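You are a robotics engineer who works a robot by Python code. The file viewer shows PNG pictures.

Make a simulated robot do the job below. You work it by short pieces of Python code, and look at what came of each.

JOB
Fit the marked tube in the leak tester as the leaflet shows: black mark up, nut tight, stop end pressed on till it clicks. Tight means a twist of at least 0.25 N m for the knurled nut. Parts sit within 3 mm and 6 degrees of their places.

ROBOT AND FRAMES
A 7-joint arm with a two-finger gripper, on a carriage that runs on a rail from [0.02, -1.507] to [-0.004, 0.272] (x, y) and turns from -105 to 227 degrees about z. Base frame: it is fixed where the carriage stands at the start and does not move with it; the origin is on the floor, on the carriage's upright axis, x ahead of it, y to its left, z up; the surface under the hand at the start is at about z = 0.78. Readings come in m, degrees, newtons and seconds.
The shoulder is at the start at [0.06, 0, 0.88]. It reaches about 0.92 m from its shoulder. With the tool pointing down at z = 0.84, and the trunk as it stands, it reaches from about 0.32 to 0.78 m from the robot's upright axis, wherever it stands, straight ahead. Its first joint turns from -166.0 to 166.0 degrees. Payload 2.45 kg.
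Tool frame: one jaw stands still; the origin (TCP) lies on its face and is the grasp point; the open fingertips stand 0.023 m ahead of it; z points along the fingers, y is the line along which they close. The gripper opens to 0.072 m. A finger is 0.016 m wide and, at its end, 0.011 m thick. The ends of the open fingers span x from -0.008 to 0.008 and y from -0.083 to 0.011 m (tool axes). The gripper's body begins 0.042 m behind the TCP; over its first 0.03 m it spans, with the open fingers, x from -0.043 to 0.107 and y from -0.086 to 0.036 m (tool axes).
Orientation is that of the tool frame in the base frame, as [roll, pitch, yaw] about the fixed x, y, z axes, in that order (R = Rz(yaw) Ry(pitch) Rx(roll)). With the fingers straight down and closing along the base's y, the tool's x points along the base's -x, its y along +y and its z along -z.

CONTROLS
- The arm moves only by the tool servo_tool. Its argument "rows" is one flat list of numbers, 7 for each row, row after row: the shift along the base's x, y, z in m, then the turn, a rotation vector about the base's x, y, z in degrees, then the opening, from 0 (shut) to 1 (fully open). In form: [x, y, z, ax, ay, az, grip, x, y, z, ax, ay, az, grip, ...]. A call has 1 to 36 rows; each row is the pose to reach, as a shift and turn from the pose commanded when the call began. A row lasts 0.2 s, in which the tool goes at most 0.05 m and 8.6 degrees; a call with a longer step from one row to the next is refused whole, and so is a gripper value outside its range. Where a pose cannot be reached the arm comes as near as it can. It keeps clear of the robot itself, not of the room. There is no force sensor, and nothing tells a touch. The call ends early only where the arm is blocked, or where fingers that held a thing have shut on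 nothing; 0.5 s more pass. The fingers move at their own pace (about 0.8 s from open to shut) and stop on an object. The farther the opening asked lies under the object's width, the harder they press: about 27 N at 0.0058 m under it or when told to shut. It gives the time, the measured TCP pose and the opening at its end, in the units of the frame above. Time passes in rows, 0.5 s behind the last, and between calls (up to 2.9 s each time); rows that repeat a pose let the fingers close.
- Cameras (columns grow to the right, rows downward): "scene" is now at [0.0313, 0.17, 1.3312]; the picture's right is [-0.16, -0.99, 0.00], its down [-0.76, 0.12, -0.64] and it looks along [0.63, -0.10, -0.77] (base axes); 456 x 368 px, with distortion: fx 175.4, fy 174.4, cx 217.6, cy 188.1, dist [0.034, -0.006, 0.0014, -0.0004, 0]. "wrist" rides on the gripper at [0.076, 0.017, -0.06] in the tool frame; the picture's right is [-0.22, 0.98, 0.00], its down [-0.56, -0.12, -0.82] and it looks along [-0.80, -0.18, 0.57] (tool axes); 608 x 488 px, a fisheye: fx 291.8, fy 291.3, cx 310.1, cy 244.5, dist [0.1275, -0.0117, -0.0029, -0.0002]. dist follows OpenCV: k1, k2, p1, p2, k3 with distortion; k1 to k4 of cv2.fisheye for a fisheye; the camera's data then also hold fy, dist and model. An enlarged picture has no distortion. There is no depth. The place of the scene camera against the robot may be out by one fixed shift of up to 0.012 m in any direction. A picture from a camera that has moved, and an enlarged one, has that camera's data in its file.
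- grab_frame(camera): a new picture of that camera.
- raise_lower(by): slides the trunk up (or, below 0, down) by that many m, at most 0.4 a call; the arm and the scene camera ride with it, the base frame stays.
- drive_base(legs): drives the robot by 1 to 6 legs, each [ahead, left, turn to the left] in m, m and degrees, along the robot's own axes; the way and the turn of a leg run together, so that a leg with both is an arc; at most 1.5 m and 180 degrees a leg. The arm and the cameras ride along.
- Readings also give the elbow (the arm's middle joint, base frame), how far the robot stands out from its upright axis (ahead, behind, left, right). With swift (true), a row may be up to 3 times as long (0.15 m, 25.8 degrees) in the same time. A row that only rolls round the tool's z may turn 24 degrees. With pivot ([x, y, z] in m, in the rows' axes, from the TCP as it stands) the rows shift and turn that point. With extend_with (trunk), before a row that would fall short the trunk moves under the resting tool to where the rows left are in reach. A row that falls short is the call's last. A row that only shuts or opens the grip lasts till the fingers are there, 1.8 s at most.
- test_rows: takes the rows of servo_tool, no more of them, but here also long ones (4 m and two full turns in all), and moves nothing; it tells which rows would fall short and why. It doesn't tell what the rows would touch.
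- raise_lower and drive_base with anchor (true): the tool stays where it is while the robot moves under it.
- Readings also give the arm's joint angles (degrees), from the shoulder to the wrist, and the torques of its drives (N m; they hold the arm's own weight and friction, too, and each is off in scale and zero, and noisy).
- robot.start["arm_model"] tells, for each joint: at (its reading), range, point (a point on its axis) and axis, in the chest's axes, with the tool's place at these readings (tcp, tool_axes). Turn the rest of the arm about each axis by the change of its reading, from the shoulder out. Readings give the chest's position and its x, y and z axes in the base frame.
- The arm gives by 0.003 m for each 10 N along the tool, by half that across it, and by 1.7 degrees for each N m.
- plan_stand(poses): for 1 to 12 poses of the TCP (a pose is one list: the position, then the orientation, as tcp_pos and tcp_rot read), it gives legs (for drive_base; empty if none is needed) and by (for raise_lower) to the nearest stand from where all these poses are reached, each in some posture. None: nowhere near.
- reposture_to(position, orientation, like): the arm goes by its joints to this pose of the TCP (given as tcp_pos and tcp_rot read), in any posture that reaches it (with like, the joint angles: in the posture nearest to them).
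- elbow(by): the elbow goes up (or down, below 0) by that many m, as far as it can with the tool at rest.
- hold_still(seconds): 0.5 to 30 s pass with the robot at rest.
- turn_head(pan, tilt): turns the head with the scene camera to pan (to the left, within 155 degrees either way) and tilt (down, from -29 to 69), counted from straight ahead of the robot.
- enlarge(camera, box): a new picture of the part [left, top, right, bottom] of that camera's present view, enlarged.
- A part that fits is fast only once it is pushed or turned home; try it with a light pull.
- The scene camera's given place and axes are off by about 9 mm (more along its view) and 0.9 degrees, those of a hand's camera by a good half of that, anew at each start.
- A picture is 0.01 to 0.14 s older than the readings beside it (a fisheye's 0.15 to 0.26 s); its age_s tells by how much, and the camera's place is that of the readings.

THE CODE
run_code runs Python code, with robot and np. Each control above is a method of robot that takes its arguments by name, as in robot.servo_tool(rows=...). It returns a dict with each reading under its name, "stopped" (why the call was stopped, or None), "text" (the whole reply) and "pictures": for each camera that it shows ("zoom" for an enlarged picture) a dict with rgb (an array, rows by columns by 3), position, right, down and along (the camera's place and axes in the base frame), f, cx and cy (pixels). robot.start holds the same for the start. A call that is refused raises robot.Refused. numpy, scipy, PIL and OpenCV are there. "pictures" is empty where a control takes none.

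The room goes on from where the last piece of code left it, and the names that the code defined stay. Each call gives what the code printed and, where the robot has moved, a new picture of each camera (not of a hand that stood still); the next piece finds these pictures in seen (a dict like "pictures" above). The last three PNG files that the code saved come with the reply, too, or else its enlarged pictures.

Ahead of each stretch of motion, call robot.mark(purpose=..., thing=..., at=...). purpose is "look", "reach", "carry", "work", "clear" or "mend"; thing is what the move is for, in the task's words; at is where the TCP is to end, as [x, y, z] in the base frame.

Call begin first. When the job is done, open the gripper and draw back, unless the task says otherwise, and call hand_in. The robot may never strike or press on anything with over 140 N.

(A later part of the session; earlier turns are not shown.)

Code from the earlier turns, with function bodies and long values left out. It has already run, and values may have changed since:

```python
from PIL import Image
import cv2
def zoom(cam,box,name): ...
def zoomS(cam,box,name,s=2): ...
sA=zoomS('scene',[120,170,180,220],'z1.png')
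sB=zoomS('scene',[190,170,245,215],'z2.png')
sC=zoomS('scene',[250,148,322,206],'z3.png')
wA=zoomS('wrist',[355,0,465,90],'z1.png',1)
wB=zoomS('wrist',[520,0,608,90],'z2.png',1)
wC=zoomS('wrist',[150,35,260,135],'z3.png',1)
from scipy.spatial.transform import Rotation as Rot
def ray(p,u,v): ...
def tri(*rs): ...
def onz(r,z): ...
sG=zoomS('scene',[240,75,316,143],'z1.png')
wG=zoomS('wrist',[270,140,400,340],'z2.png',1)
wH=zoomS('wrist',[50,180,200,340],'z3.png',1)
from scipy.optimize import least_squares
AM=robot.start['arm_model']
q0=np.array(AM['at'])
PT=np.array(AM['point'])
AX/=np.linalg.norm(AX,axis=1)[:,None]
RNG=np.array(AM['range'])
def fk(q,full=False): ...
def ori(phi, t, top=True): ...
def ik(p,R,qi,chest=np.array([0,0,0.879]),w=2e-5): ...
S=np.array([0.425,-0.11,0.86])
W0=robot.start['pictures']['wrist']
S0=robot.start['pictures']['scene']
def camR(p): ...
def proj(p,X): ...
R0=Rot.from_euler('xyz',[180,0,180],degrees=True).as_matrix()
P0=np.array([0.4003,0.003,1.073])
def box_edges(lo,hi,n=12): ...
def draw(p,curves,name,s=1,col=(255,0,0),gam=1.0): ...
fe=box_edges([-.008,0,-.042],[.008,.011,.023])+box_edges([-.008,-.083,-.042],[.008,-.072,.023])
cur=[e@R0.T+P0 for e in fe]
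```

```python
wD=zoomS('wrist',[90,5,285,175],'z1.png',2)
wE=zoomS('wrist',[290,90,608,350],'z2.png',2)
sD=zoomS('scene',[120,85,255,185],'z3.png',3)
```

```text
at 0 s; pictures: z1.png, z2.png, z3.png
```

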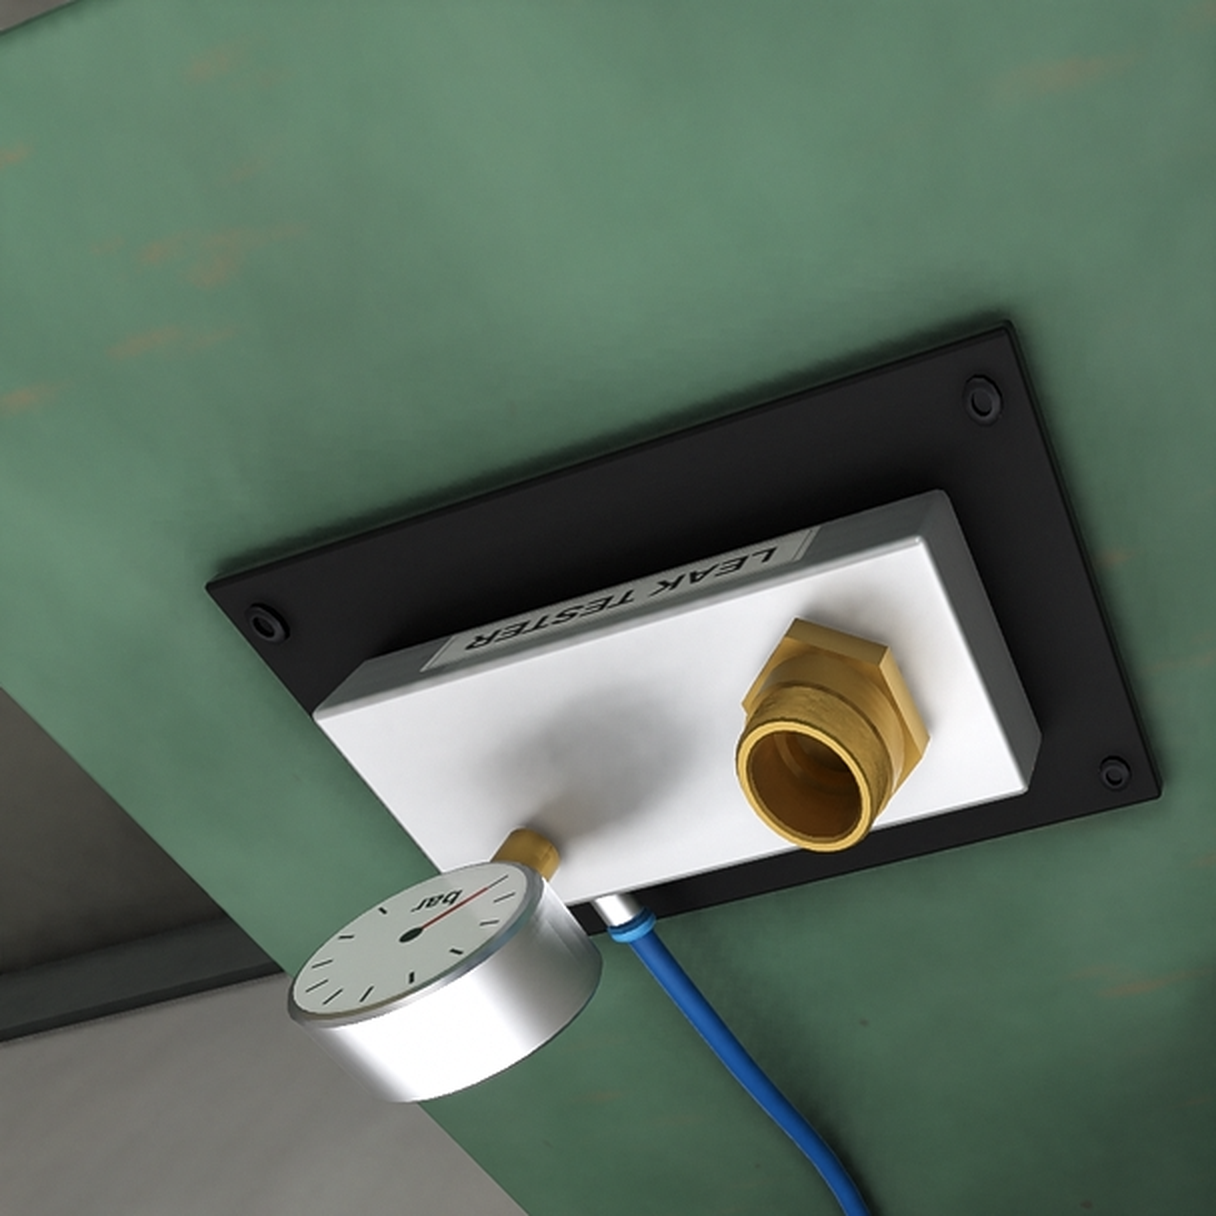

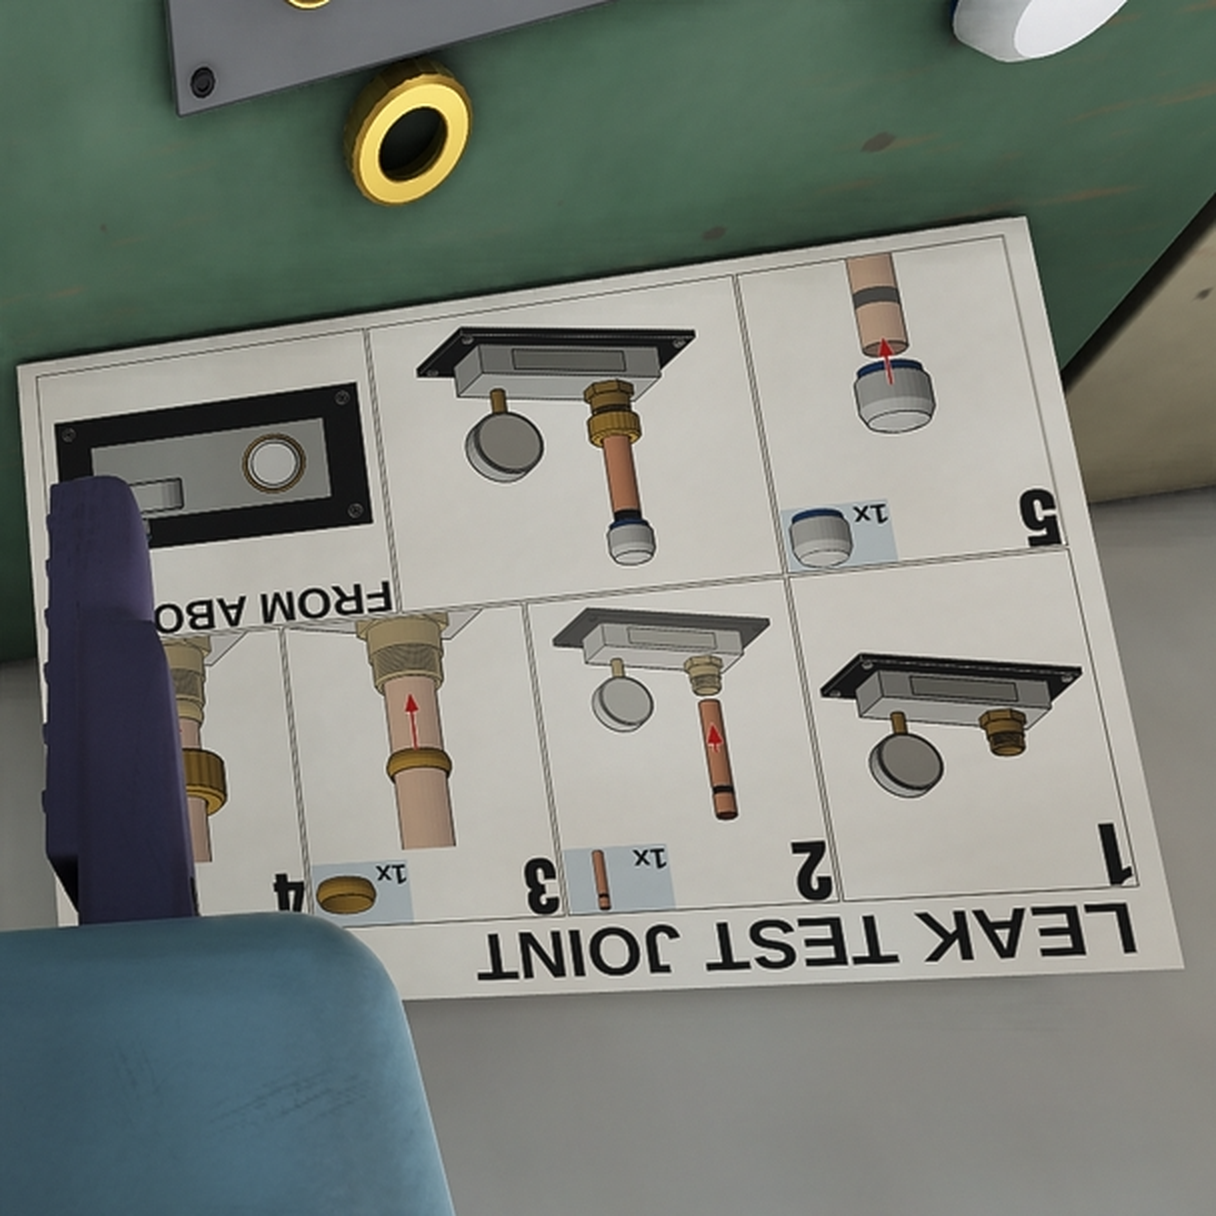

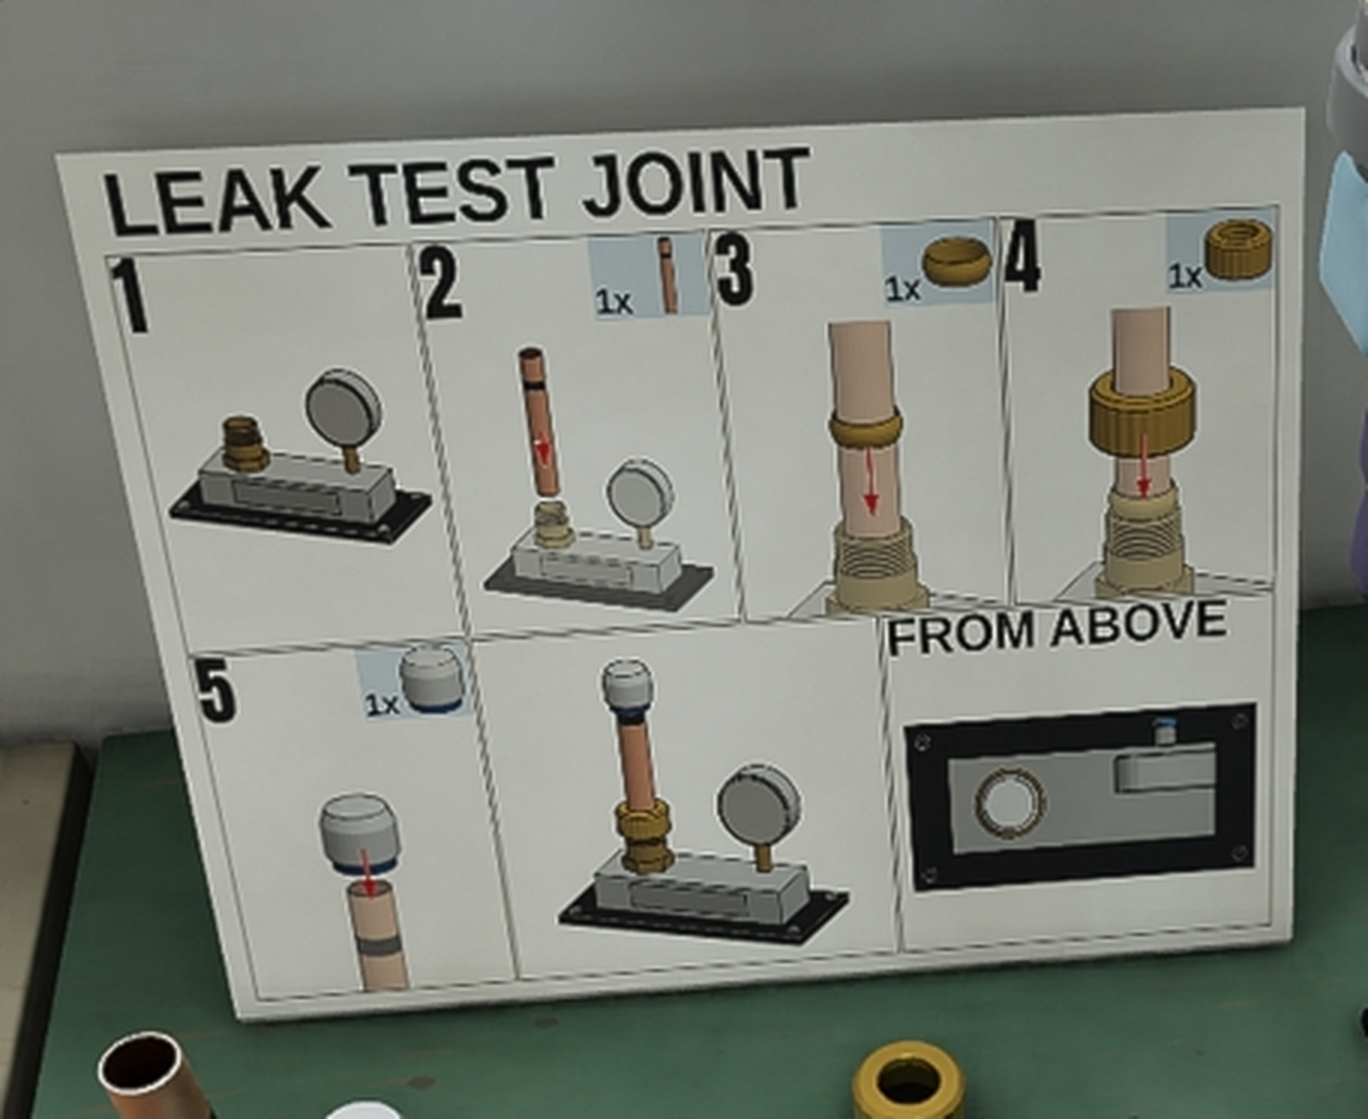

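```python
def cray(p,u,v,s=1):
    u=(u+.5)/s-.5;v=(v+.5)/s-.5
    o,d=ray(p,u,v);return camR(p).T@d
O={ # name: scene obs, wrist obs
'nut':((sB,332,268,2),(wA,338,419,1)),'olive':((sB,553,435,2),(wA,196,132,1)),'sFR':((sB,673,355,2),(wA,24,328,1)),
'sock':((sC,358,345,2),(wC,314,400,1)),'cap':((sA,536,321,2),(wB,267,498,1)),'sNL':((sA,309,727,2),(wB,567,164,1)),
'tNL':((sC,189,621,2),(wD,982,401,2)),'tFL':((sC,99,415,2),(wD,1114,774,2)),'tNR':((sC,790,530,2),(wD,264,625,2)),
'gauge':((sC,696,250,2),(wD,411,935,2)),'bNL':((sC,247,518,2),(wD,920,541,2)),'bFL':((sC,181,381,2),(wD,1026,790,2)),'bNR':((sC,757,446,2),(wD,315,715,2)),
'LTL':((sD,55,154,3),(wE,1184,967,2)),'Lx':((sD,468,637,3),(wE,786,575,2)),'LBL':((sD,258,1000,3),(wE,1004,236,2)),'LBR':((sD,1271,925,3),(wE,36,377,2)),
'Lc':((sD,1010,803,3),(wE,274,463,2)),'spot1':((sA,628,244,2),(wE,877,143,2)),'spot2':((sA,809,157,2),(wE,714,234,2)),'spot3':((sB,802,223,2),(wE,103,228,2)),'spot4':((sC,145,101,2),(wD,863,1022,2)),
'led':((sG,459,371,2),(W0,377,795,2)),'led2':((sG,526,366,2),(W0,268,785,2)),'mfar':((sG,531,630,2),(wH,490,160,1)),'mnear':((sG,558,668,2),(wH,422,91,1)),'fnear':((sG,254,698,2),(wG,219,70,1))}
names=list(O);DS=np.array([cray(*O[n][0]) for n in names]);DW=np.array([cray(*O[n][1]) for n in names])
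X0=np.array([tri((S0['position'],camR(S0)@a),(W0['position'],camR(W0)@b))[0] for a,b in zip(DS,DW)])
ix={n:i for i,n in enumerate(names)}
def res(x):
    X=x[12:].reshape(-1,3);r=[]
    for p,D,k in ((S0,DS,0),(W0,DW,6)):
        R=camR(p)@Rot.from_rotvec(x[k+3:k+6]).as_matrix();c=(X-p['position']-x[k:k+3])@R;c/=np.linalg.norm(c,axis=1)[:,None]
        w=np.array([0.3 if n in('mfar','mnear','fnear','led','led2') else 1 for n in names])[:,None]
        r+=list(((c-D)*w/0.001).ravel())
    r+=list(x[0:3]/0.009)+list(x[3:6]/0.012)+list(x[6:9]/0.004)+list(x[9:12]/0.006)
    z=lambda n:X[ix[n],2]
    for g in (('spot1','spot2','spot3','spot4'),('sFR','sNL'),('tNL','tFL','tNR'),('bNL','bFL','bNR'),('LBL','LBR')):
        r+=[(z(n)-z(g[0]))/0.0005 for n in g[1:]]
    r+=[(z('spot1')-0.78)/0.005]
    for n,t in (('mfar',[-.008,-.072,.023]),('mnear',[.008,-.072,.023]),('fnear',[.008,0,.023])):
        r+=list((X[ix[n]]-P0-R0@t)/0.001)
    return np.array(r)
s=least_squares(res,np.r_[np.zeros(12),X0.ravel()],loss='soft_l1',f_scale=2)
print(s.cost,s.x[:3],np.degrees(s.x[3:6]),s.x[6:9],np.degrees(s.x[9:12]))
XB=dict(zip(names,s.x[12:].reshape(-1,3)))
for n in names:print(n,XB[n])
cal0=s.x[:12].copy()
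def fixS(p,c=None):
    c=cal0[:6] if c is None else c
    q=dict(p);R=camR(p)@Rot.from_rotvec(c[3:6]).as_matrix();q['position']=p['position']+c[:3];q['right'],q['down'],q['along']=R.T;return q
A=fixS(sA)
b=onz(ray(A,432/2,600/2),XB['sFR'][2]-0.002);print('tube base',b,[onz(ray(A,220/2,217/2),z) for z in (0.91,0.92,0.93)])
draw(fixS(sG),cur+[e@R0.T+P0 for e in box_edges([-.022,-.078,-.085],[.022,.03,-.042])],'z1.png',2)
```

```text
325.2833716373875 [ 0.0121  0.004  -0.0193] [-0.5885  1.0836  0.2391] [ 0.0014 -0.0004  0.0032] [-0.1017  0.3194 -0.1572]
nut [0.4674 0.1228 0.7977]
olive [0.4037 0.0835 0.809 ]
sFR [0.4344 0.0487 0.7916]
sock [ 0.4363 -0.1228  0.8509]
cap [0.4652 0.3198 0.8082]
sNL [0.37   0.3698 0.7917]
tNL [ 0.3966 -0.0734  0.7835]
tFL [ 0.4779 -0.0725  0.7835]
tNR [ 0.3992 -0.2664  0.7834]
gauge [ 0.4408 -0.2206  0.8683]
bNL [ 0.4105 -0.0897  0.8109]
bFL [ 0.465  -0.0886  0.8109]
bNR [ 0.412  -0.2494  0.8108]
LTL [0.7016 0.3672 1.0454]
Lx [0.6148 0.2623 0.9045]
LBL [0.5562 0.3671 0.7894]
LBR [ 0.5328 -0.0363  0.7893]
Lc [0.567  0.067  0.8389]
spot1 [0.5137 0.3057 0.7777]
spot2 [0.5371 0.2584 0.7777]
spot3 [0.4798 0.0054 0.7777]
spot4 [ 0.5378 -0.1805  0.7779]
led [ 0.3772 -0.0158  1.1312]
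led2 [ 0.3764 -0.029   1.1313]
mfar [ 0.4079 -0.0695  1.05  ]
mnear [ 0.3924 -0.0692  1.0502]
fnear [0.3924 0.0037 1.0499]
tube base [0.401  0.3455 0.7896] [array([0.4175, 0.3537, 0.91  ]), array([0.4082, 0.3493, 0.92  ]), array([0.3989, 0.3448, 0.93  ])]
at 0 s; pictures: z1.png
```

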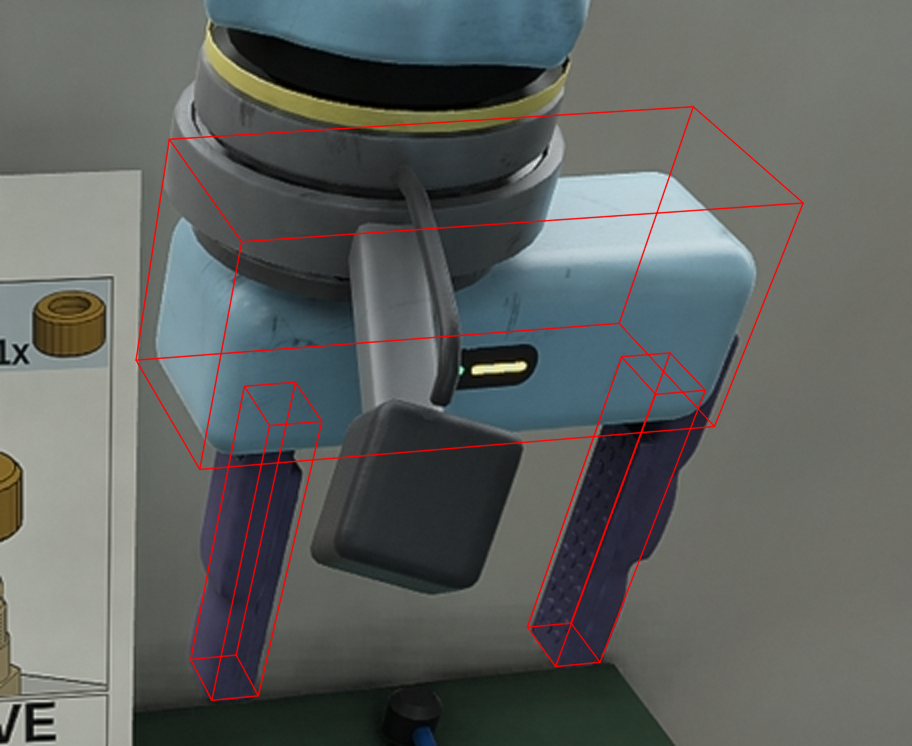

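```python
r=res(s.x);N=len(names)
for i,n in enumerate(names):print(n,np.linalg.norm(r[3*i:3*i+3]).round(1),np.linalg.norm(r[3*N+3*i:3*N+3*i+3]).round(1))
print(r[6*N:].round(1),s.nfev,s.status)
for p in (wA,wD,wE,wG,wH,sA,sB,sC,sD,sG):print(p['f'],p['cx'],p['cy'],p['along'],p['position'])
```

```text
nut 0.3 0.1
olive 0.2 0.1
sFR 0.7 0.3
sock 0.3 0.2
cap 0.6 0.4
sNL 0.3 0.3
tNL 0.4 0.2
tFL 0.6 0.2
tNR 0.2 0.1
gauge 0.3 0.2
bNL 0.2 0.1
bFL 0.7 0.4
bNR 0.7 0.4
LTL 0.5 0.3
Lx 0.6 0.4
LBL 0.6 0.6
LBR 1.5 0.6
Lc 0.5 0.2
spot1 0.5 0.4
spot2 0.2 0.1
spot3 0.8 0.3
spot4 106.3 2.3
led 0.3 0.0
led2 0.4 0.1
mfar 0.4 0.2
mnear 0.5 0.2
fnear 0.3 0.2
[ 1.3  0.4 -2.1 -0.9  1.6  0.3  0.4 -0.1  0.8 -0.3  0.9 -0.5 -0.  -0.2  0.3  0.2  0.1 -0.1  0.  -0.1 -0.2 -0.5 -0.4 -0.5 -0.   0.1 -0.2  0.2  0.1
  0.7 -0.1] 48 2
1172.2 -192.9 1269.0 [ 0.7986 -0.1789 -0.5747] [0.3239 0.0198 1.1329]
626.2 662.3 740.7 [ 0.7986 -0.1789 -0.5747] [0.3239 0.0198 1.1329]
393.0 28.6 357.0 [ 0.7986 -0.1789 -0.5747] [0.3239 0.0198 1.1329]
845.8 226.9 318.4 [ 0.7986 -0.1789 -0.5747] [0.3239 0.0198 1.1329]
834.9 932.7 246.2 [ 0.7986 -0.1789 -0.5747] [0.3239 0.0198 1.1329]
1302.2 725.2 134.9 [ 0.6298 -0.1011 -0.7701] [0.0313 0.17   1.3312]
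1444.7 228.9 149.7 [ 0.6298 -0.1011 -0.7701] [0.0313 0.17   1.3312]
1122.3 -206.2 257.6 [ 0.6298 -0.1011 -0.7701] [0.0313 0.17   1.3312]
597.1 328.7 366.2 [ 0.6298 -0.1011 -0.7701] [0.0313 0.17   1.3312]
967.2 -101.7 620.5 [ 0.6298 -0.1011 -0.7701] [0.0313 0.17   1.3312]
at 0 s; pictures: none, as the robot has not moved
```

```python
del O['spot4']
names=list(O);DS=np.array([cray(*O[n][0]) for n in names]);DW=np.array([cray(*O[n][1]) for n in names]);ix={n:i for i,n in enumerate(names)};ix['spot4']=ix['spot3']
s=least_squares(res,np.r_[cal0,np.array([XB[n] for n in names]).ravel()])
print(s.cost,s.x[:3],np.degrees(s.x[3:6]),s.x[6:9],np.degrees(s.x[9:12]))
XB=dict(zip(names,s.x[12:].reshape(-1,3)));cal0=s.x[:12].copy()
for n in ('nut','olive','sock','cap','sFR','gauge','bNL','spot1','LTL','LBL','LBR'):print(n,XB[n])
def circ(c,r,n=72,R=None):
    a=np.linspace(0,2*np.pi,n+1);P=np.c_[r*np.cos(a),r*np.sin(a),0*a]
    return np.array(c)+(P if R is None else P@R.T)
Z=np.array([0,0,1.])
A=fixS(sA);B=fixS(sB);C=fixS(sC)
b=onz(ray(A,432/2,600/2),XB['sFR'][2]-0.002);print('tube base',b,[onz(ray(A,220/2,217/2),z) for z in (0.92,0.925,0.93)])
tt=onz(ray(A,220/2,217/2),0.928)
draw(A,[circ(tt,.011),circ([*tt[:2],b[2]],.011),circ(XB['cap'],.015),circ(XB['cap']-.007*Z,.018),circ(XB['cap']-.025*Z,.018),circ(XB['cap']-.031*Z,.015)],'z1.png',2)
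draw(B,[circ(XB['nut'],.012),circ(XB['nut']-.002*Z,.021),circ(XB['nut']-.02*Z,.021),circ(XB['olive'],.012),circ(XB['olive']-.005*Z,.0135),circ(XB['olive']-.009*Z,.013),circ(XB['olive']-.019*Z,.013)],'z2.png',2)
draw(C,[circ(XB['sock'],.0115),circ(XB['sock'],.0145),circ(XB['sock']-.016*Z,.015)],'z3.png',2)
```

```text
8.449219524491191 [ 0.0112  0.0013 -0.018 ] [-0.6176  0.7896  0.1606] [ 0.0014 -0.0004  0.0032] [-0.1377  0.2993 -0.0717]
nut [0.4683 0.1233 0.7969]
olive [0.4041 0.0838 0.8089]
sock [ 0.4359 -0.1218  0.8523]
cap [0.4666 0.3215 0.8067]
sFR [0.4352 0.049  0.7905]
gauge [ 0.4398 -0.2184  0.8705]
bNL [ 0.4103 -0.089   0.8122]
spot1 [0.5156 0.3078 0.7755]
LTL [0.7051 0.3697 1.0453]
LBL [0.5586 0.3698 0.7874]
LBR [ 0.5345 -0.0365  0.7873]
tube base [0.4014 0.3469 0.7885] [array([0.4083, 0.3502, 0.92  ]), array([0.4037, 0.3479, 0.925 ]), array([0.399 , 0.3457, 0.93  ])]
at 0 s; pictures: z1.png, z2.png, z3.png
```

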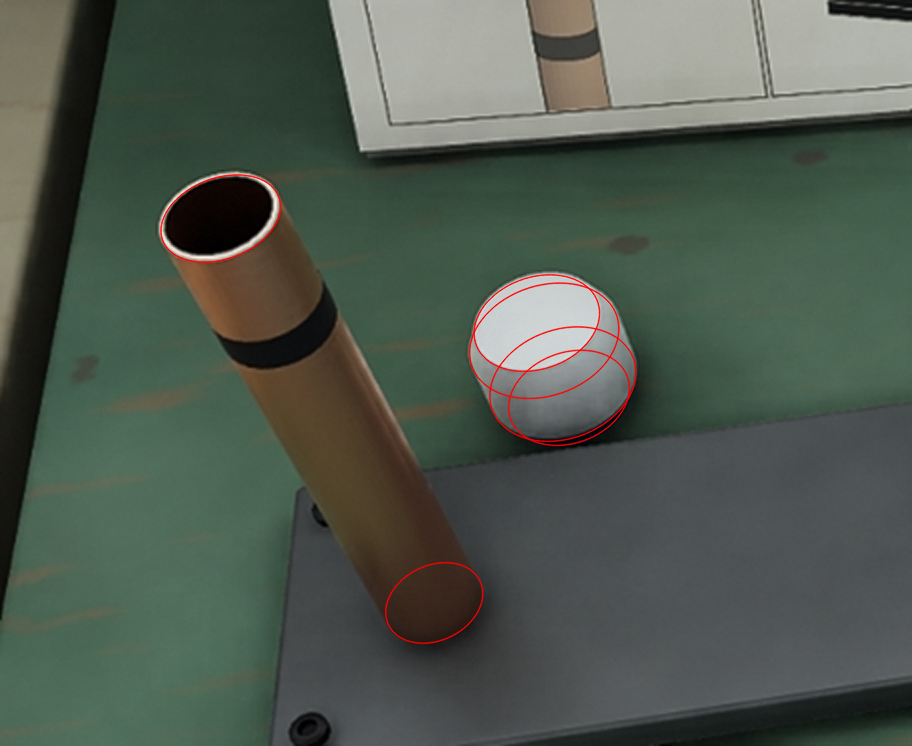

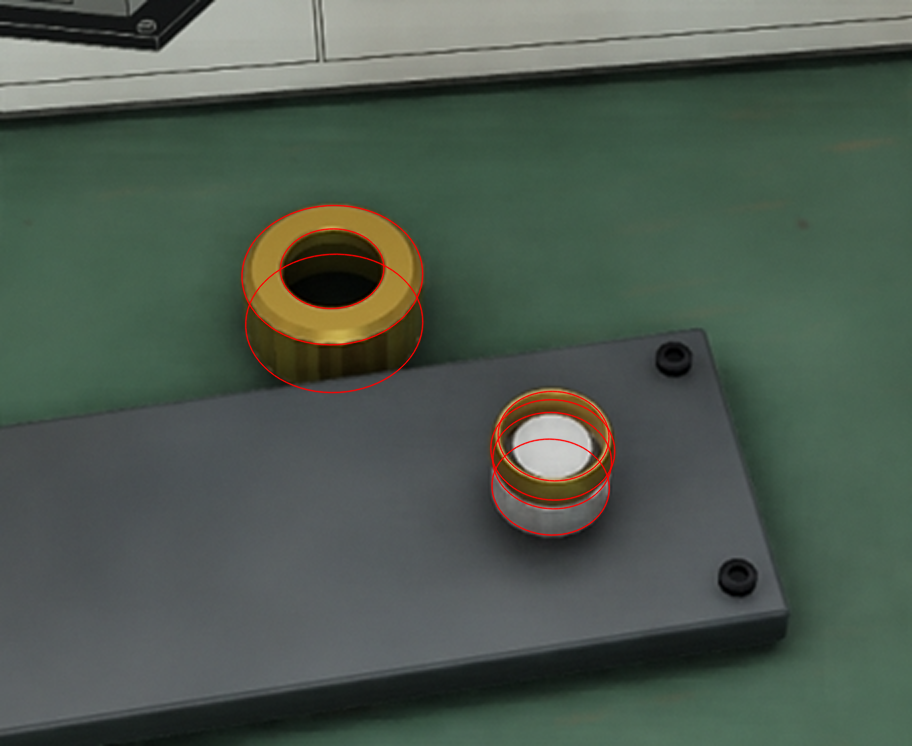

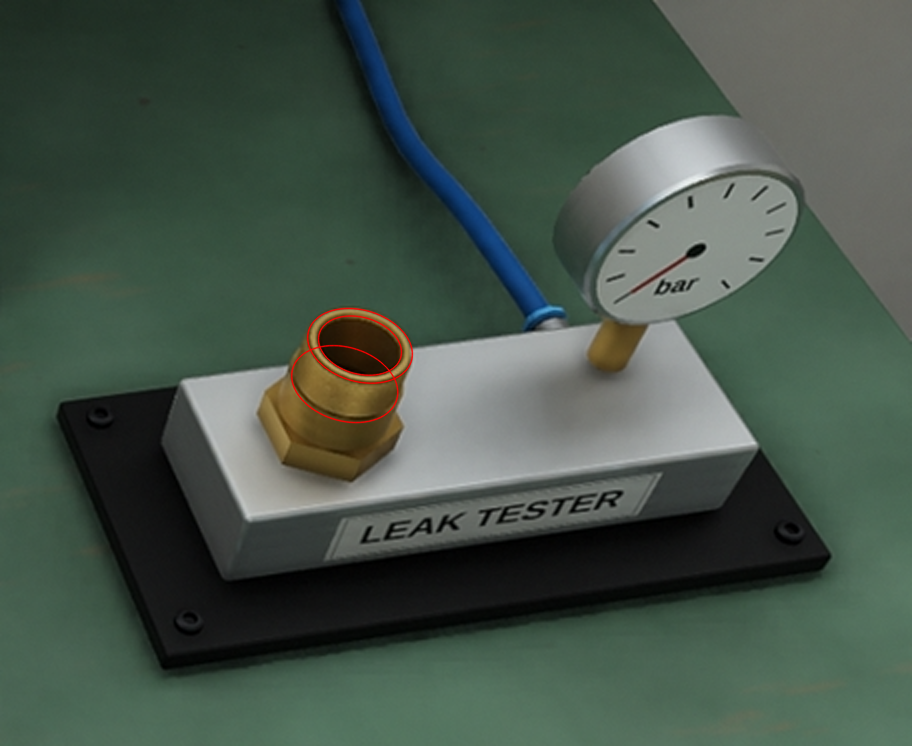

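```python
from scipy.interpolate import PchipInterpolator
from scipy.spatial.transform import Slerp
Pc=P0.copy();Rc=R0.copy();Gc=0.072;LOG=[]
def torows(poses):
    rows=[]
    for p,R,g in poses: rows+=list(map(float,np.r_[p-Pc,np.degrees(Rot.from_matrix(R@Rc.T).as_rotvec()),np.clip(g/0.072,0,1)]))
    return rows
def path(wps,v=0.04,w=7.5,ease=True,nmin=1):
    P=[Pc]+[np.array(a[0],float) for a in wps];Rs=[Rc]+[a[1] for a in wps];G=[Gc]+[a[2] for a in wps]
    vs=[a[3] if len(a)>3 else v for a in wps]
    d=[max(np.linalg.norm(P[i+1]-P[i])/vs[i],np.degrees(Rot.from_matrix(Rs[i+1]@Rs[i].T).magnitude())/w,1e-3) for i in range(len(wps))]
    T=np.r_[0,np.cumsum(d)];sl=Slerp(T,Rot.from_matrix(Rs))
    tt=np.linspace(0,T[-1],600);PP=PchipInterpolator(T,np.array(P))(tt);RR=sl(np.clip(tt,0,T[-1]))
    seg=np.clip(np.searchsorted(T,tt[1:])-1,0,len(wps)-1)
    ds=np.maximum(np.linalg.norm(np.diff(PP,axis=0),axis=1)/np.array(vs)[seg],np.degrees((RR[1:]*RR[:-1].inv()).magnitude())/w)+1e-9
    L=np.r_[0,np.cumsum(ds)]
    n=max(nmin,int(np.ceil(L[-1]+(2 if ease and L[-1]>1 else 0))))
    k=np.ones(n)
    if ease and n>=4: k[0]=k[-1]=1/3;k[1]=k[-2]=2/3
    out=[]
    for u in np.cumsum(k)/k.sum()*L[-1]:
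        t=min(np.interp(u,L,tt),T[-1]);out.append((PchipInterpolator(T,np.array(P))(t),sl(t).as_matrix(),float(np.interp(t,T,G))))
    return out
def run(poses,quiet=False):
    global Pc,Rc,Gc,last
    r=robot.servo_tool(rows=torows(poses));last=r
    Pc,Rc,Gc=poses[-1][0].copy(),poses[-1][1].copy(),poses[-1][2]
    Rm=Rot.from_euler('xyz',r['tcp_rot'],degrees=True).as_matrix()
    LOG.append(dict(Pc=Pc.copy(),Rc=Rc.copy(),r=r))
    if r['stopped']:print('STOPPED',r['text'])
    print('t',r['time'],'cmd',Pc,'err mm',(1000*(np.array(r['tcp_pos'])-Pc)).round(1),'deg',np.degrees(Rot.from_matrix(Rm@Rc.T).as_rotvec()).round(2),'grip',r['grip_width'])
    if not quiet:print('  q',r['joint angles'],'tau',r['joint torques'],'chest',r['chest position'])
    return r
def tcp(c,R,loc): return np.array(c,float)-R@np.array(loc,float)
SK=XB['sock'].copy();RV=ori(90,0)
seq=[([.386,.347,.985],RV),([.39,.347,.915],RV),([.39,.347,1.0],RV),([.425,-.122,1.0],RV),([.425,-.122,.96],RV),([.425,-.122,1.02],RV)]
Ro=ori(100,60);lo=[-.004,-.0133,.012]
seq+=[(tcp(XB['olive']+.04*Z,Ro,lo),Ro),(tcp(XB['olive']-.005*Z,Ro,lo),Ro),(tcp(SK+.14*Z,Ro,lo),Ro),(tcp(SK+.005*Z,Ro,lo),Ro)]
Rn=ori(152,47);ln=[-.002,-.021,.014]
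seq+=[(tcp(XB['nut']+.04*Z,Rn,ln),Rn),(tcp(XB['nut']-.01*Z,Rn,ln),Rn)]
for ph0 in (135,150):
    R1=ori(ph0,47)
    sq=seq+[(tcp(SK+.14*Z,R1,ln),R1)]+[(tcp(SK+.005*Z,ori(ph,47),ln),ori(ph,47)) for ph in range(ph0,10,-15)]
    print(ph0,len(sq),robot.test_rows(rows=torows([(np.array(p),R,.04) for p,R in sq]))['text'])
q=q0.copy()
for p,R in sq:
    q,e=ik(np.array(p),R,q);print(np.array(p),q.round(0),round(e,4))
```

```text
135 22 would fall short: row 14 (row 14: joint 4 at its end (1 is at the shoulder); short by 0.011 m and 0.0 degrees; another posture of the arm reaches the last pose; with extend_with the robot looks for a place from which the rows are in reach)
150 23 would fall short: row 14, 15 (row 14: joint 4 at its end (1 is at the shoulder); short by 0.034 m and 0.0 degrees; another posture of the arm reaches the last pose; with extend_with the robot looks for a place from which the rows are in reach)
[0.386 0.347 0.985] [-26.  20.  28.  94. -33.  81. -57.] 0.0
[0.39  0.347 0.915] [-26.  24.  27. 101. -31.  68. -51.] 0.0
[0.39  0.347 1.   ] [-26.  19.  27.  92. -34.  84. -59.] 0.0
[ 0.425 -0.122  1.   ] [  16.    5.   -3.  109.  -22.   78. -131.] 0.0
[ 0.425 -0.122  0.96 ] [  16.    7.   -3.  114.  -19.   69. -128.] 0.0
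[ 0.425 -0.122  1.02 ] [  16.    4.   -3.  107.  -23.   82. -132.] 0.0
[0.3895 0.0898 0.8583] [-35.  27.   5. 128. -80.  91. -48.] 0.0
[0.3895 0.0898 0.8133] [-34.  33.   6. 129. -80.  86. -40.] 0.0
[ 0.4213 -0.1159  1.0017] [-17.   5. -11. 127. -91.  80. -76.] 0.0
[ 0.4213 -0.1159  0.8667] [-13.  21.  -8. 137. -99.  68. -44.] 0.0
[0.4506 0.1089 0.8479] [ -25.   18.    8.  139. -109.   49.  -46.] 0.0
[0.4506 0.1089 0.7979] [ -25.   26.    9.  141. -120.   53.  -33.] 0.0
[ 0.4177 -0.1356  1.0033] [ -27.  -13.  -36.  136.  -77.   26. -109.] 0.0001
[ 0.4177 -0.1356  0.8683] [   5.    8.  -12.  147. -159.   24.  -20.] 0.0113
[ 0.4147 -0.1304  0.8683] [  -5.    9.  -14.  147. -129.   33.  -36.] 0.0036
[ 0.4132 -0.1247  0.8683] [  -9.   11.  -12.  144. -107.   42.  -45.] 0.0
[ 0.4133 -0.1187  0.8683] [-11.  14. -10. 139. -90.  52. -52.] 0.0
[ 0.4149 -0.113   0.8683] [-11.  18.  -9. 132. -78.  62. -56.] 0.0
[ 0.4179 -0.1078  0.8683] [-11.  22.  -9. 126. -69.  71. -58.] 0.0
[ 0.4221 -0.1037  0.8683] [ -9.  25. -10. 119. -62.  81. -59.] 0.0
[ 0.4273 -0.1007  0.8683] [ -8.  29. -11. 112. -56.  90. -59.] 0.0
[ 0.4331 -0.0992  0.8683] [ -5.  32. -13. 107. -51.  99. -58.] 0.0
[ 0.439  -0.0993  0.8683] [ -3.  34. -14. 102. -45. 106. -56.] 0.0
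at 0 s; pictures: scene, wrist
```

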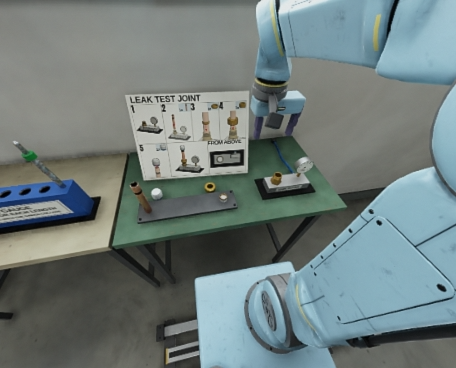

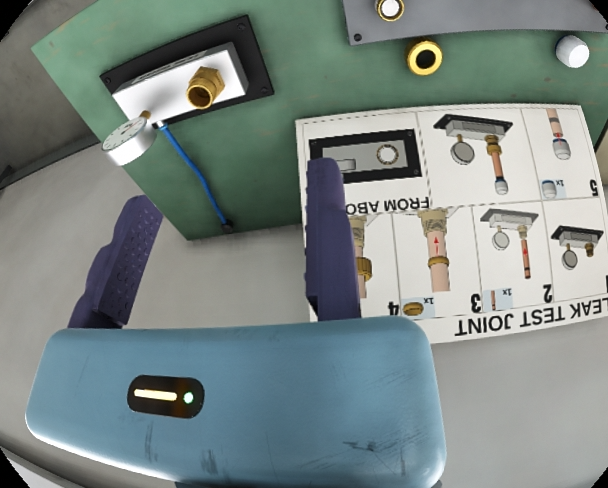

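```python
robot.mark(purpose='reach',thing='marked tube',at=[0.390,0.347,0.915])
ps=path([([.383,.347,.975],RV,0.042)],v=0.04,w=7.5)
print(len(ps));r=run(ps)
W1=r['pictures']['wrist'] if 'wrist' in r['pictures'] else None
print(r['pictures'].keys())
```

```text
15
t 3.6 cmd [0.383 0.347 0.975] err mm [0.9 0.6 0.1] deg [ 0.1  0.2 -0.3] grip 0.041
  q [-26.2, 19.8, 27.5, 96.0, -31.8, 78.6, -56.0] tau [0.28, -16.93, 1.97, -8.48, -0.03, -0.18, 0.13] chest [0.0006, -0.0005, 0.8793]
dict_keys([])
at 4 s; pictures: scene, wrist
```

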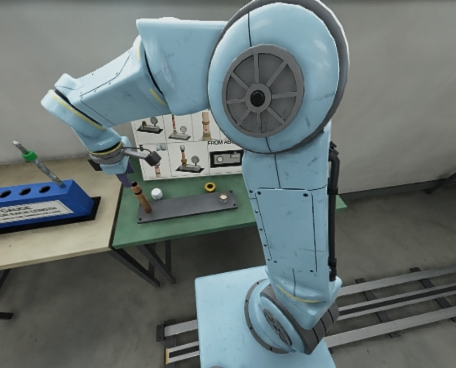

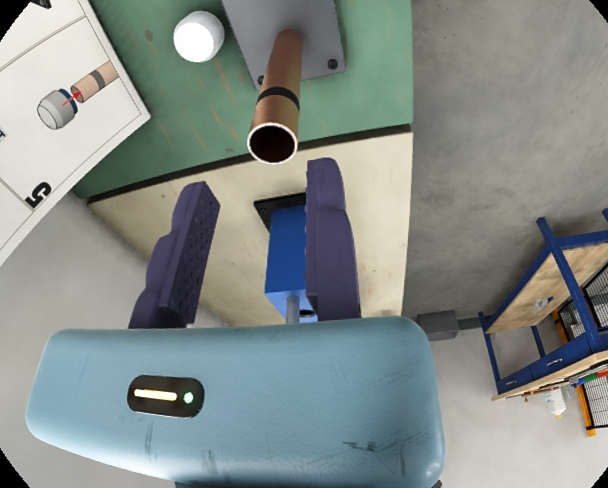

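```python
W1=seen['wrist'];print(W1['position'],camR(W1), 'cam in tool',Rc.T@(W1['position']-Pc), R0.T@(W0['position']-P0))
print(np.degrees(Rot.from_matrix((Rc.T@camR(W1))@(R0.T@camR(W0)).T).as_rotvec()))
w1a=zoomS('wrist',[225,85,325,175],'z1.png',2)
w1b=zoomS('wrist',[90,0,360,150],'z2.png',2)
s1a=zoomS('scene',[105,155,170,220],'z3.png',2)
```

```text
[0.3653 0.271  1.0332] [[-0.9754  0.1284  0.179 ]
 [ 0.2203  0.5566  0.801 ]
 [ 0.0032  0.8208 -0.5712]] cam in tool [ 0.076   0.0177 -0.0582] [ 0.0764  0.0168 -0.0599]
[-0.1846 -0.289   0.1435]
at 4 s; pictures: z1.png, z2.png, z3.png
```

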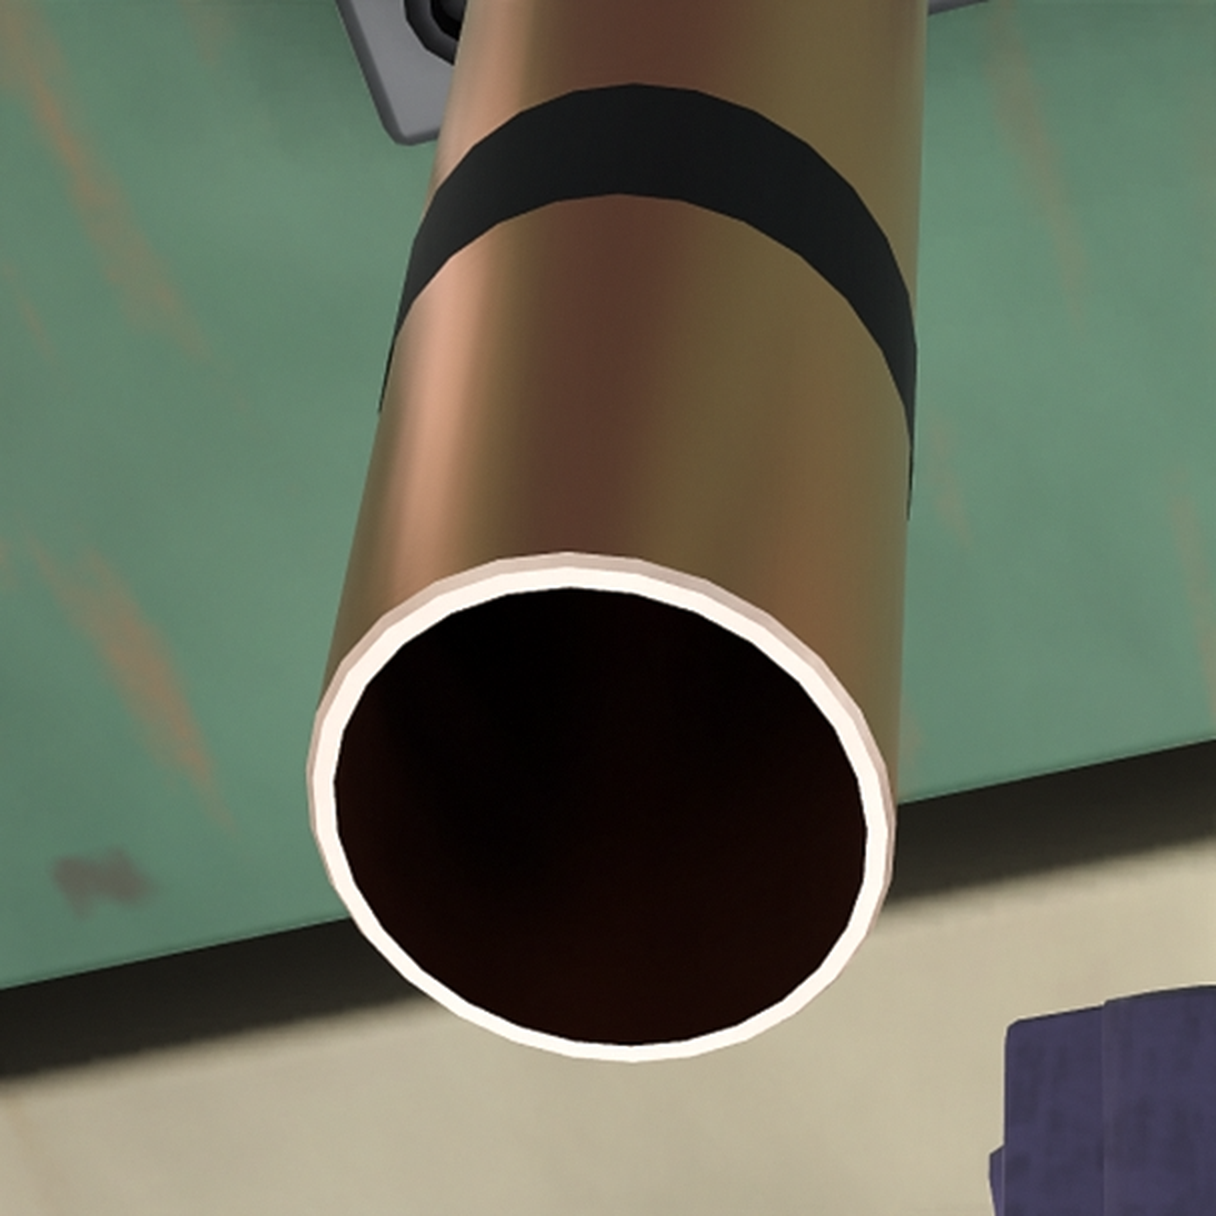

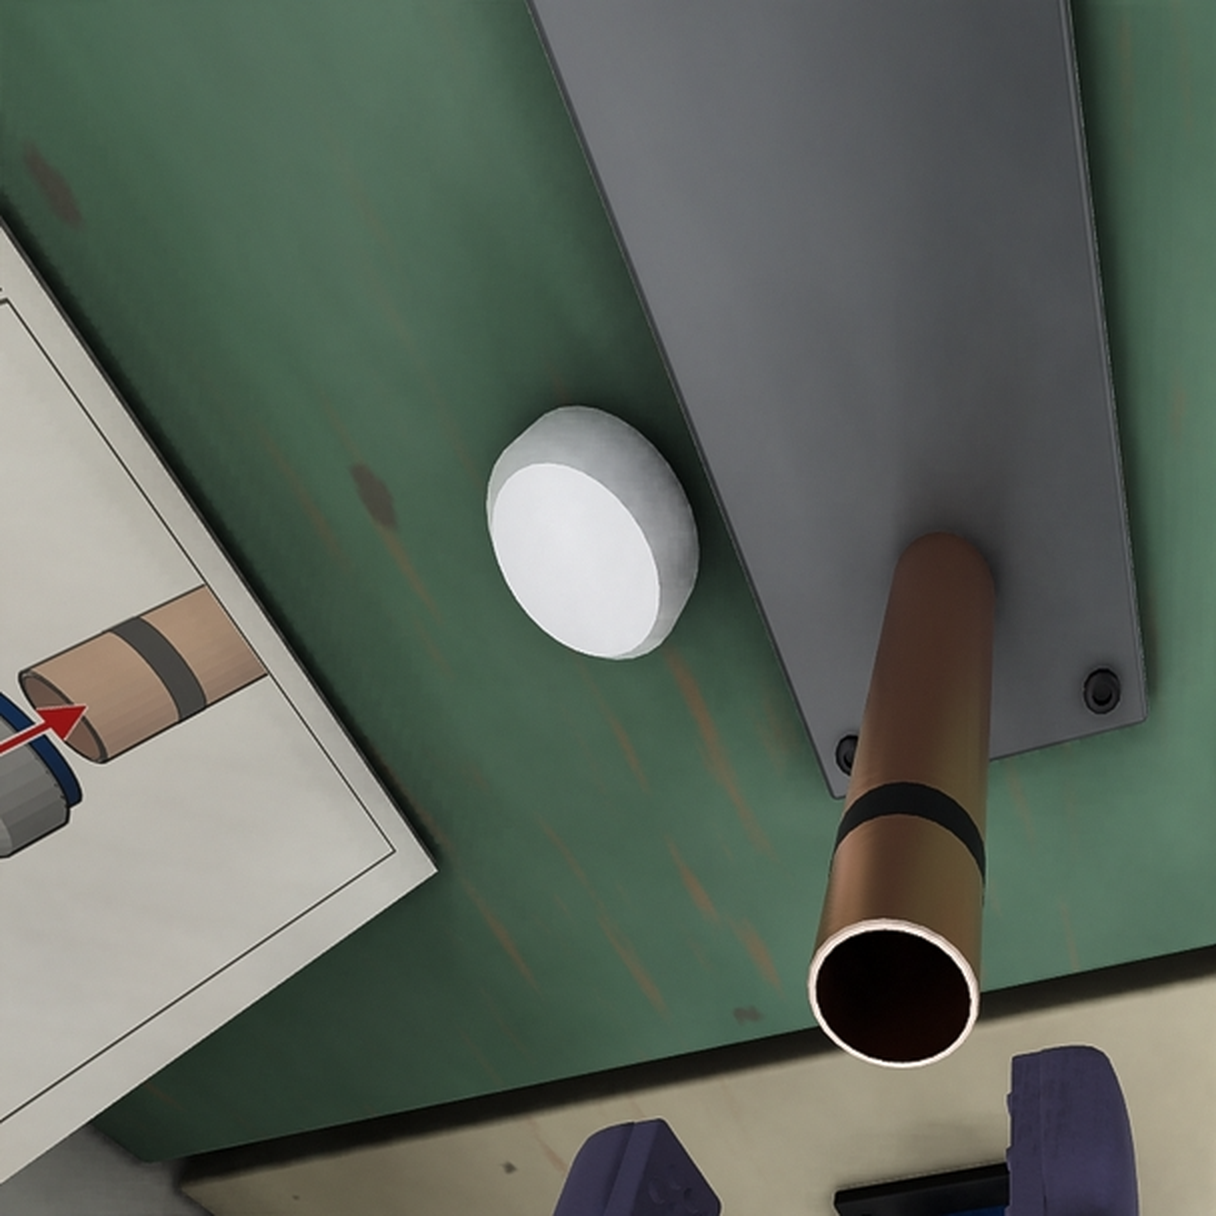

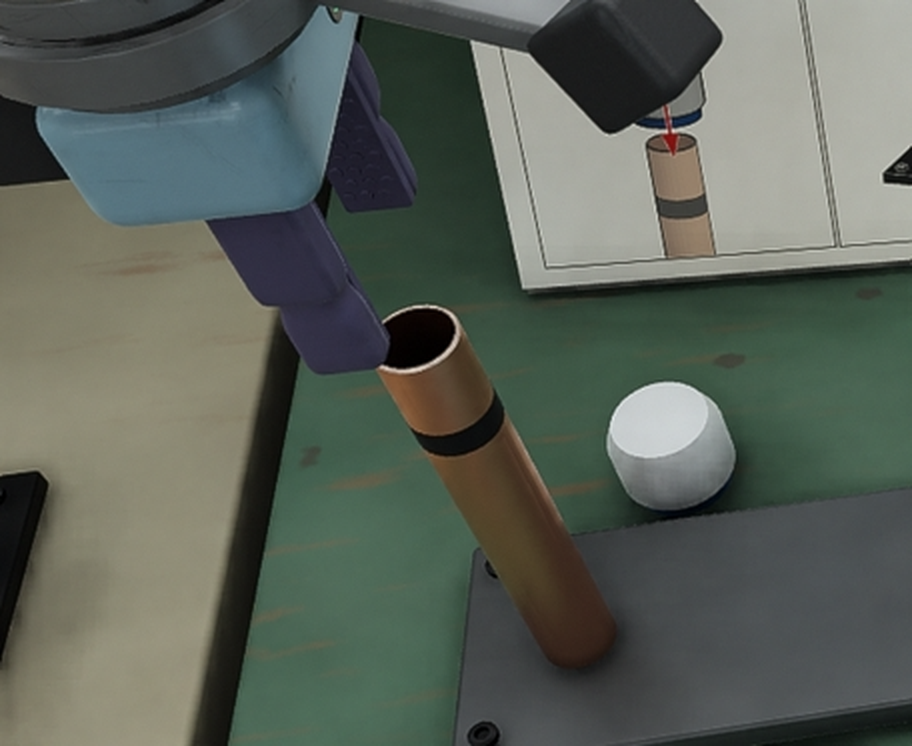

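```python
from scipy.ndimage import map_coordinates,gaussian_filter
def edgepts(p,X,wid=6,sign=0,mask=None,thr=4,gam=1.0):
    uv=proj(p,X);t=np.gradient(uv,axis=0);t/=np.linalg.norm(t,axis=1)[:,None];nn=np.c_[t[:,1],-t[:,0]]
    if np.mean(np.sum(nn*(uv-uv.mean(0)),1))<0: nn=-nn
    im=255*(p['rgb']/255.)**gam;ss=np.arange(-wid-1,wid+1.01,.25);out=[]
    H,W=im.shape[:2]
    for i,(a,n) in enumerate(zip(uv,nn)):
        if mask is not None and not mask(a):continue
        q=a+ss[:,None]*n
        if q.min()<1 or q[:,0].max()>W-2 or q[:,1].max()>H-2:continue
        pr=np.stack([gaussian_filter(map_coordinates(im[...,c],[q[:,1],q[:,0]],order=1),2.5) for c in range(3)],1)
        g=np.gradient(pr,axis=0)*4
        m=np.linalg.norm(g,axis=1) if sign==0 else sign*g.sum(1)
        j=4+np.argmax(m[4:-4])
        if m[j]>thr and 4<j<len(ss)-5:
            out.append(a+n*(ss[j]+.25*.5*(m[j-1]-m[j+1])/(m[j-1]-2*m[j]+m[j+1]-1e-9)))
    return np.array(out)
def rays(p,uv):
    d=np.c_[(uv[:,0]-p['cx'])/p['f'],(uv[:,1]-p['cy'])/p['f'],np.ones(len(uv))]@camR(p).T
    return d/np.linalg.norm(d,axis=1)[:,None]
def cres(p,uv,c,r,n=Z):
    d=rays(p,uv);o=p['position'];X=o+d*(((c-o)@n)/(d@n))[:,None]
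    return np.linalg.norm(X-c,axis=1)-r
def fitcirc(p,c,r,free='c',wids=(10,4,2.5),Rn=None,arc=None,**kw):
    c=np.array(c,float);n=Z if Rn is None else Rn[:,2]
    for wid in wids:
        X=circ(c,r,180,Rn)[:-1]
        if arc is not None: X=np.roll(X,-int(arc[0]/2),axis=0)[:int((arc[1]-arc[0])/2)]
        uv=edgepts(p,X,wid,**kw)
        if free=='c': s=least_squares(lambda x:1000*cres(p,uv,x,r,n),c,loss='cauchy',f_scale=.1);c=s.x
        else: s=least_squares(lambda x:1000*cres(p,uv,np.r_[x[:2],c[2]],x[2],n),np.r_[c[:2],r],loss='cauchy',f_scale=.1);c=np.r_[s.x[:2],c[2]];r=s.x[2]
    return c,r,round(float(np.median(abs(s.fun))),3),len(uv)
TC0=np.array([.076,.017,-.06]);RC0=Rot.from_matrix([R0.T@camR(W0),Rc.T@camR(W1)]).mean().as_matrix()
TC=R0.T@(W0['position']+cal0[6:9]-P0);RC=R0.T@camR(W0)@Rot.from_rotvec(cal0[9:12]).as_matrix()
def fixW(p,P=None,R=None):
    P=Pc if P is None else P;R=Rc if R is None else R
    q=dict(p);q['position']=P+R@TC;q['right'],q['down'],q['along']=(R@RC).T;return q
def cdir(p,X):
    d=camR(p).T@(np.array(X)-p['position']);return d/np.linalg.norm(d)
a=fixW(w1a);c0=onz(ray(a,300,408),0.928)
ft=fitcirc(a,c0,.0101,sign=1);print(ft)
fs=fitcirc(A,tt,.0101,sign=1,wids=(3,2));print(fs)
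print(tri((a['position'],camR(a)@cdir(a,ft[0])),(A['position'],camR(A)@cdir(A,fs[0]))))
print('outer',fitcirc(a,ft[0]-.0003*Z,.011,free='r',sign=-1,wids=(2,1.5),arc=(180,360)))
b=fixW(w1b);fc=fitcirc(b,onz(ray(b,289,283),XB['cap'][2]),.015,free='r',wids=(4,2));print('cap',fc)
for n,uv in dict(spot1=(376,497),spot2=(52,185),sNL=(1102,692),LBL=(393,852)).items():print(n,onz(ray(b,uv[0]/2,uv[1]/2),XB[n][2])-XB[n])
print(fk(np.array(last['joint angles']))[0]+[0,0,.8785],np.degrees(Rot.from_matrix(fk(np.array(last['joint angles']))[1]@Rc.T).as_rotvec()))
w1c=zoomS('wrist',[140,140,360,330],'z2.png',2)
fe2=box_edges([-.008,0,-.025],[.008,.011,.023])+box_edges([-.008,-.052,-.025],[.008,-.041,.023])
draw(fixW(w1c),[e@Rc.T+Pc for e in fe2],'z2.png',2,gam=.6)
```

```text
(array([0.3993, 0.344 , 0.9306]), 0.0101, 0.018, 180)
(array([0.4067, 0.3495, 0.9226]), 0.0101, 0.027, 180)
(array([0.4   , 0.3458, 0.9291]), [0.0007, 0.0007])
outer (array([0.3988, 0.3444, 0.9303]), np.float64(0.011452118368858146), 0.027, 40)
cap (array([0.4658, 0.3191, 0.8067]), np.float64(0.015321794980128981), 0.028, 171)
spot1 [-0.0016 -0.002   0.    ]
spot2 [-0.0016 -0.003   0.    ]
sNL [-0.0023 -0.0021  0.    ]
LBL [-0.0006 -0.0018  0.    ]
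[0.3828 0.3474 0.9732] [ 0.206   0.1656 -0.1507]
at 4 s; pictures: z2.png
```

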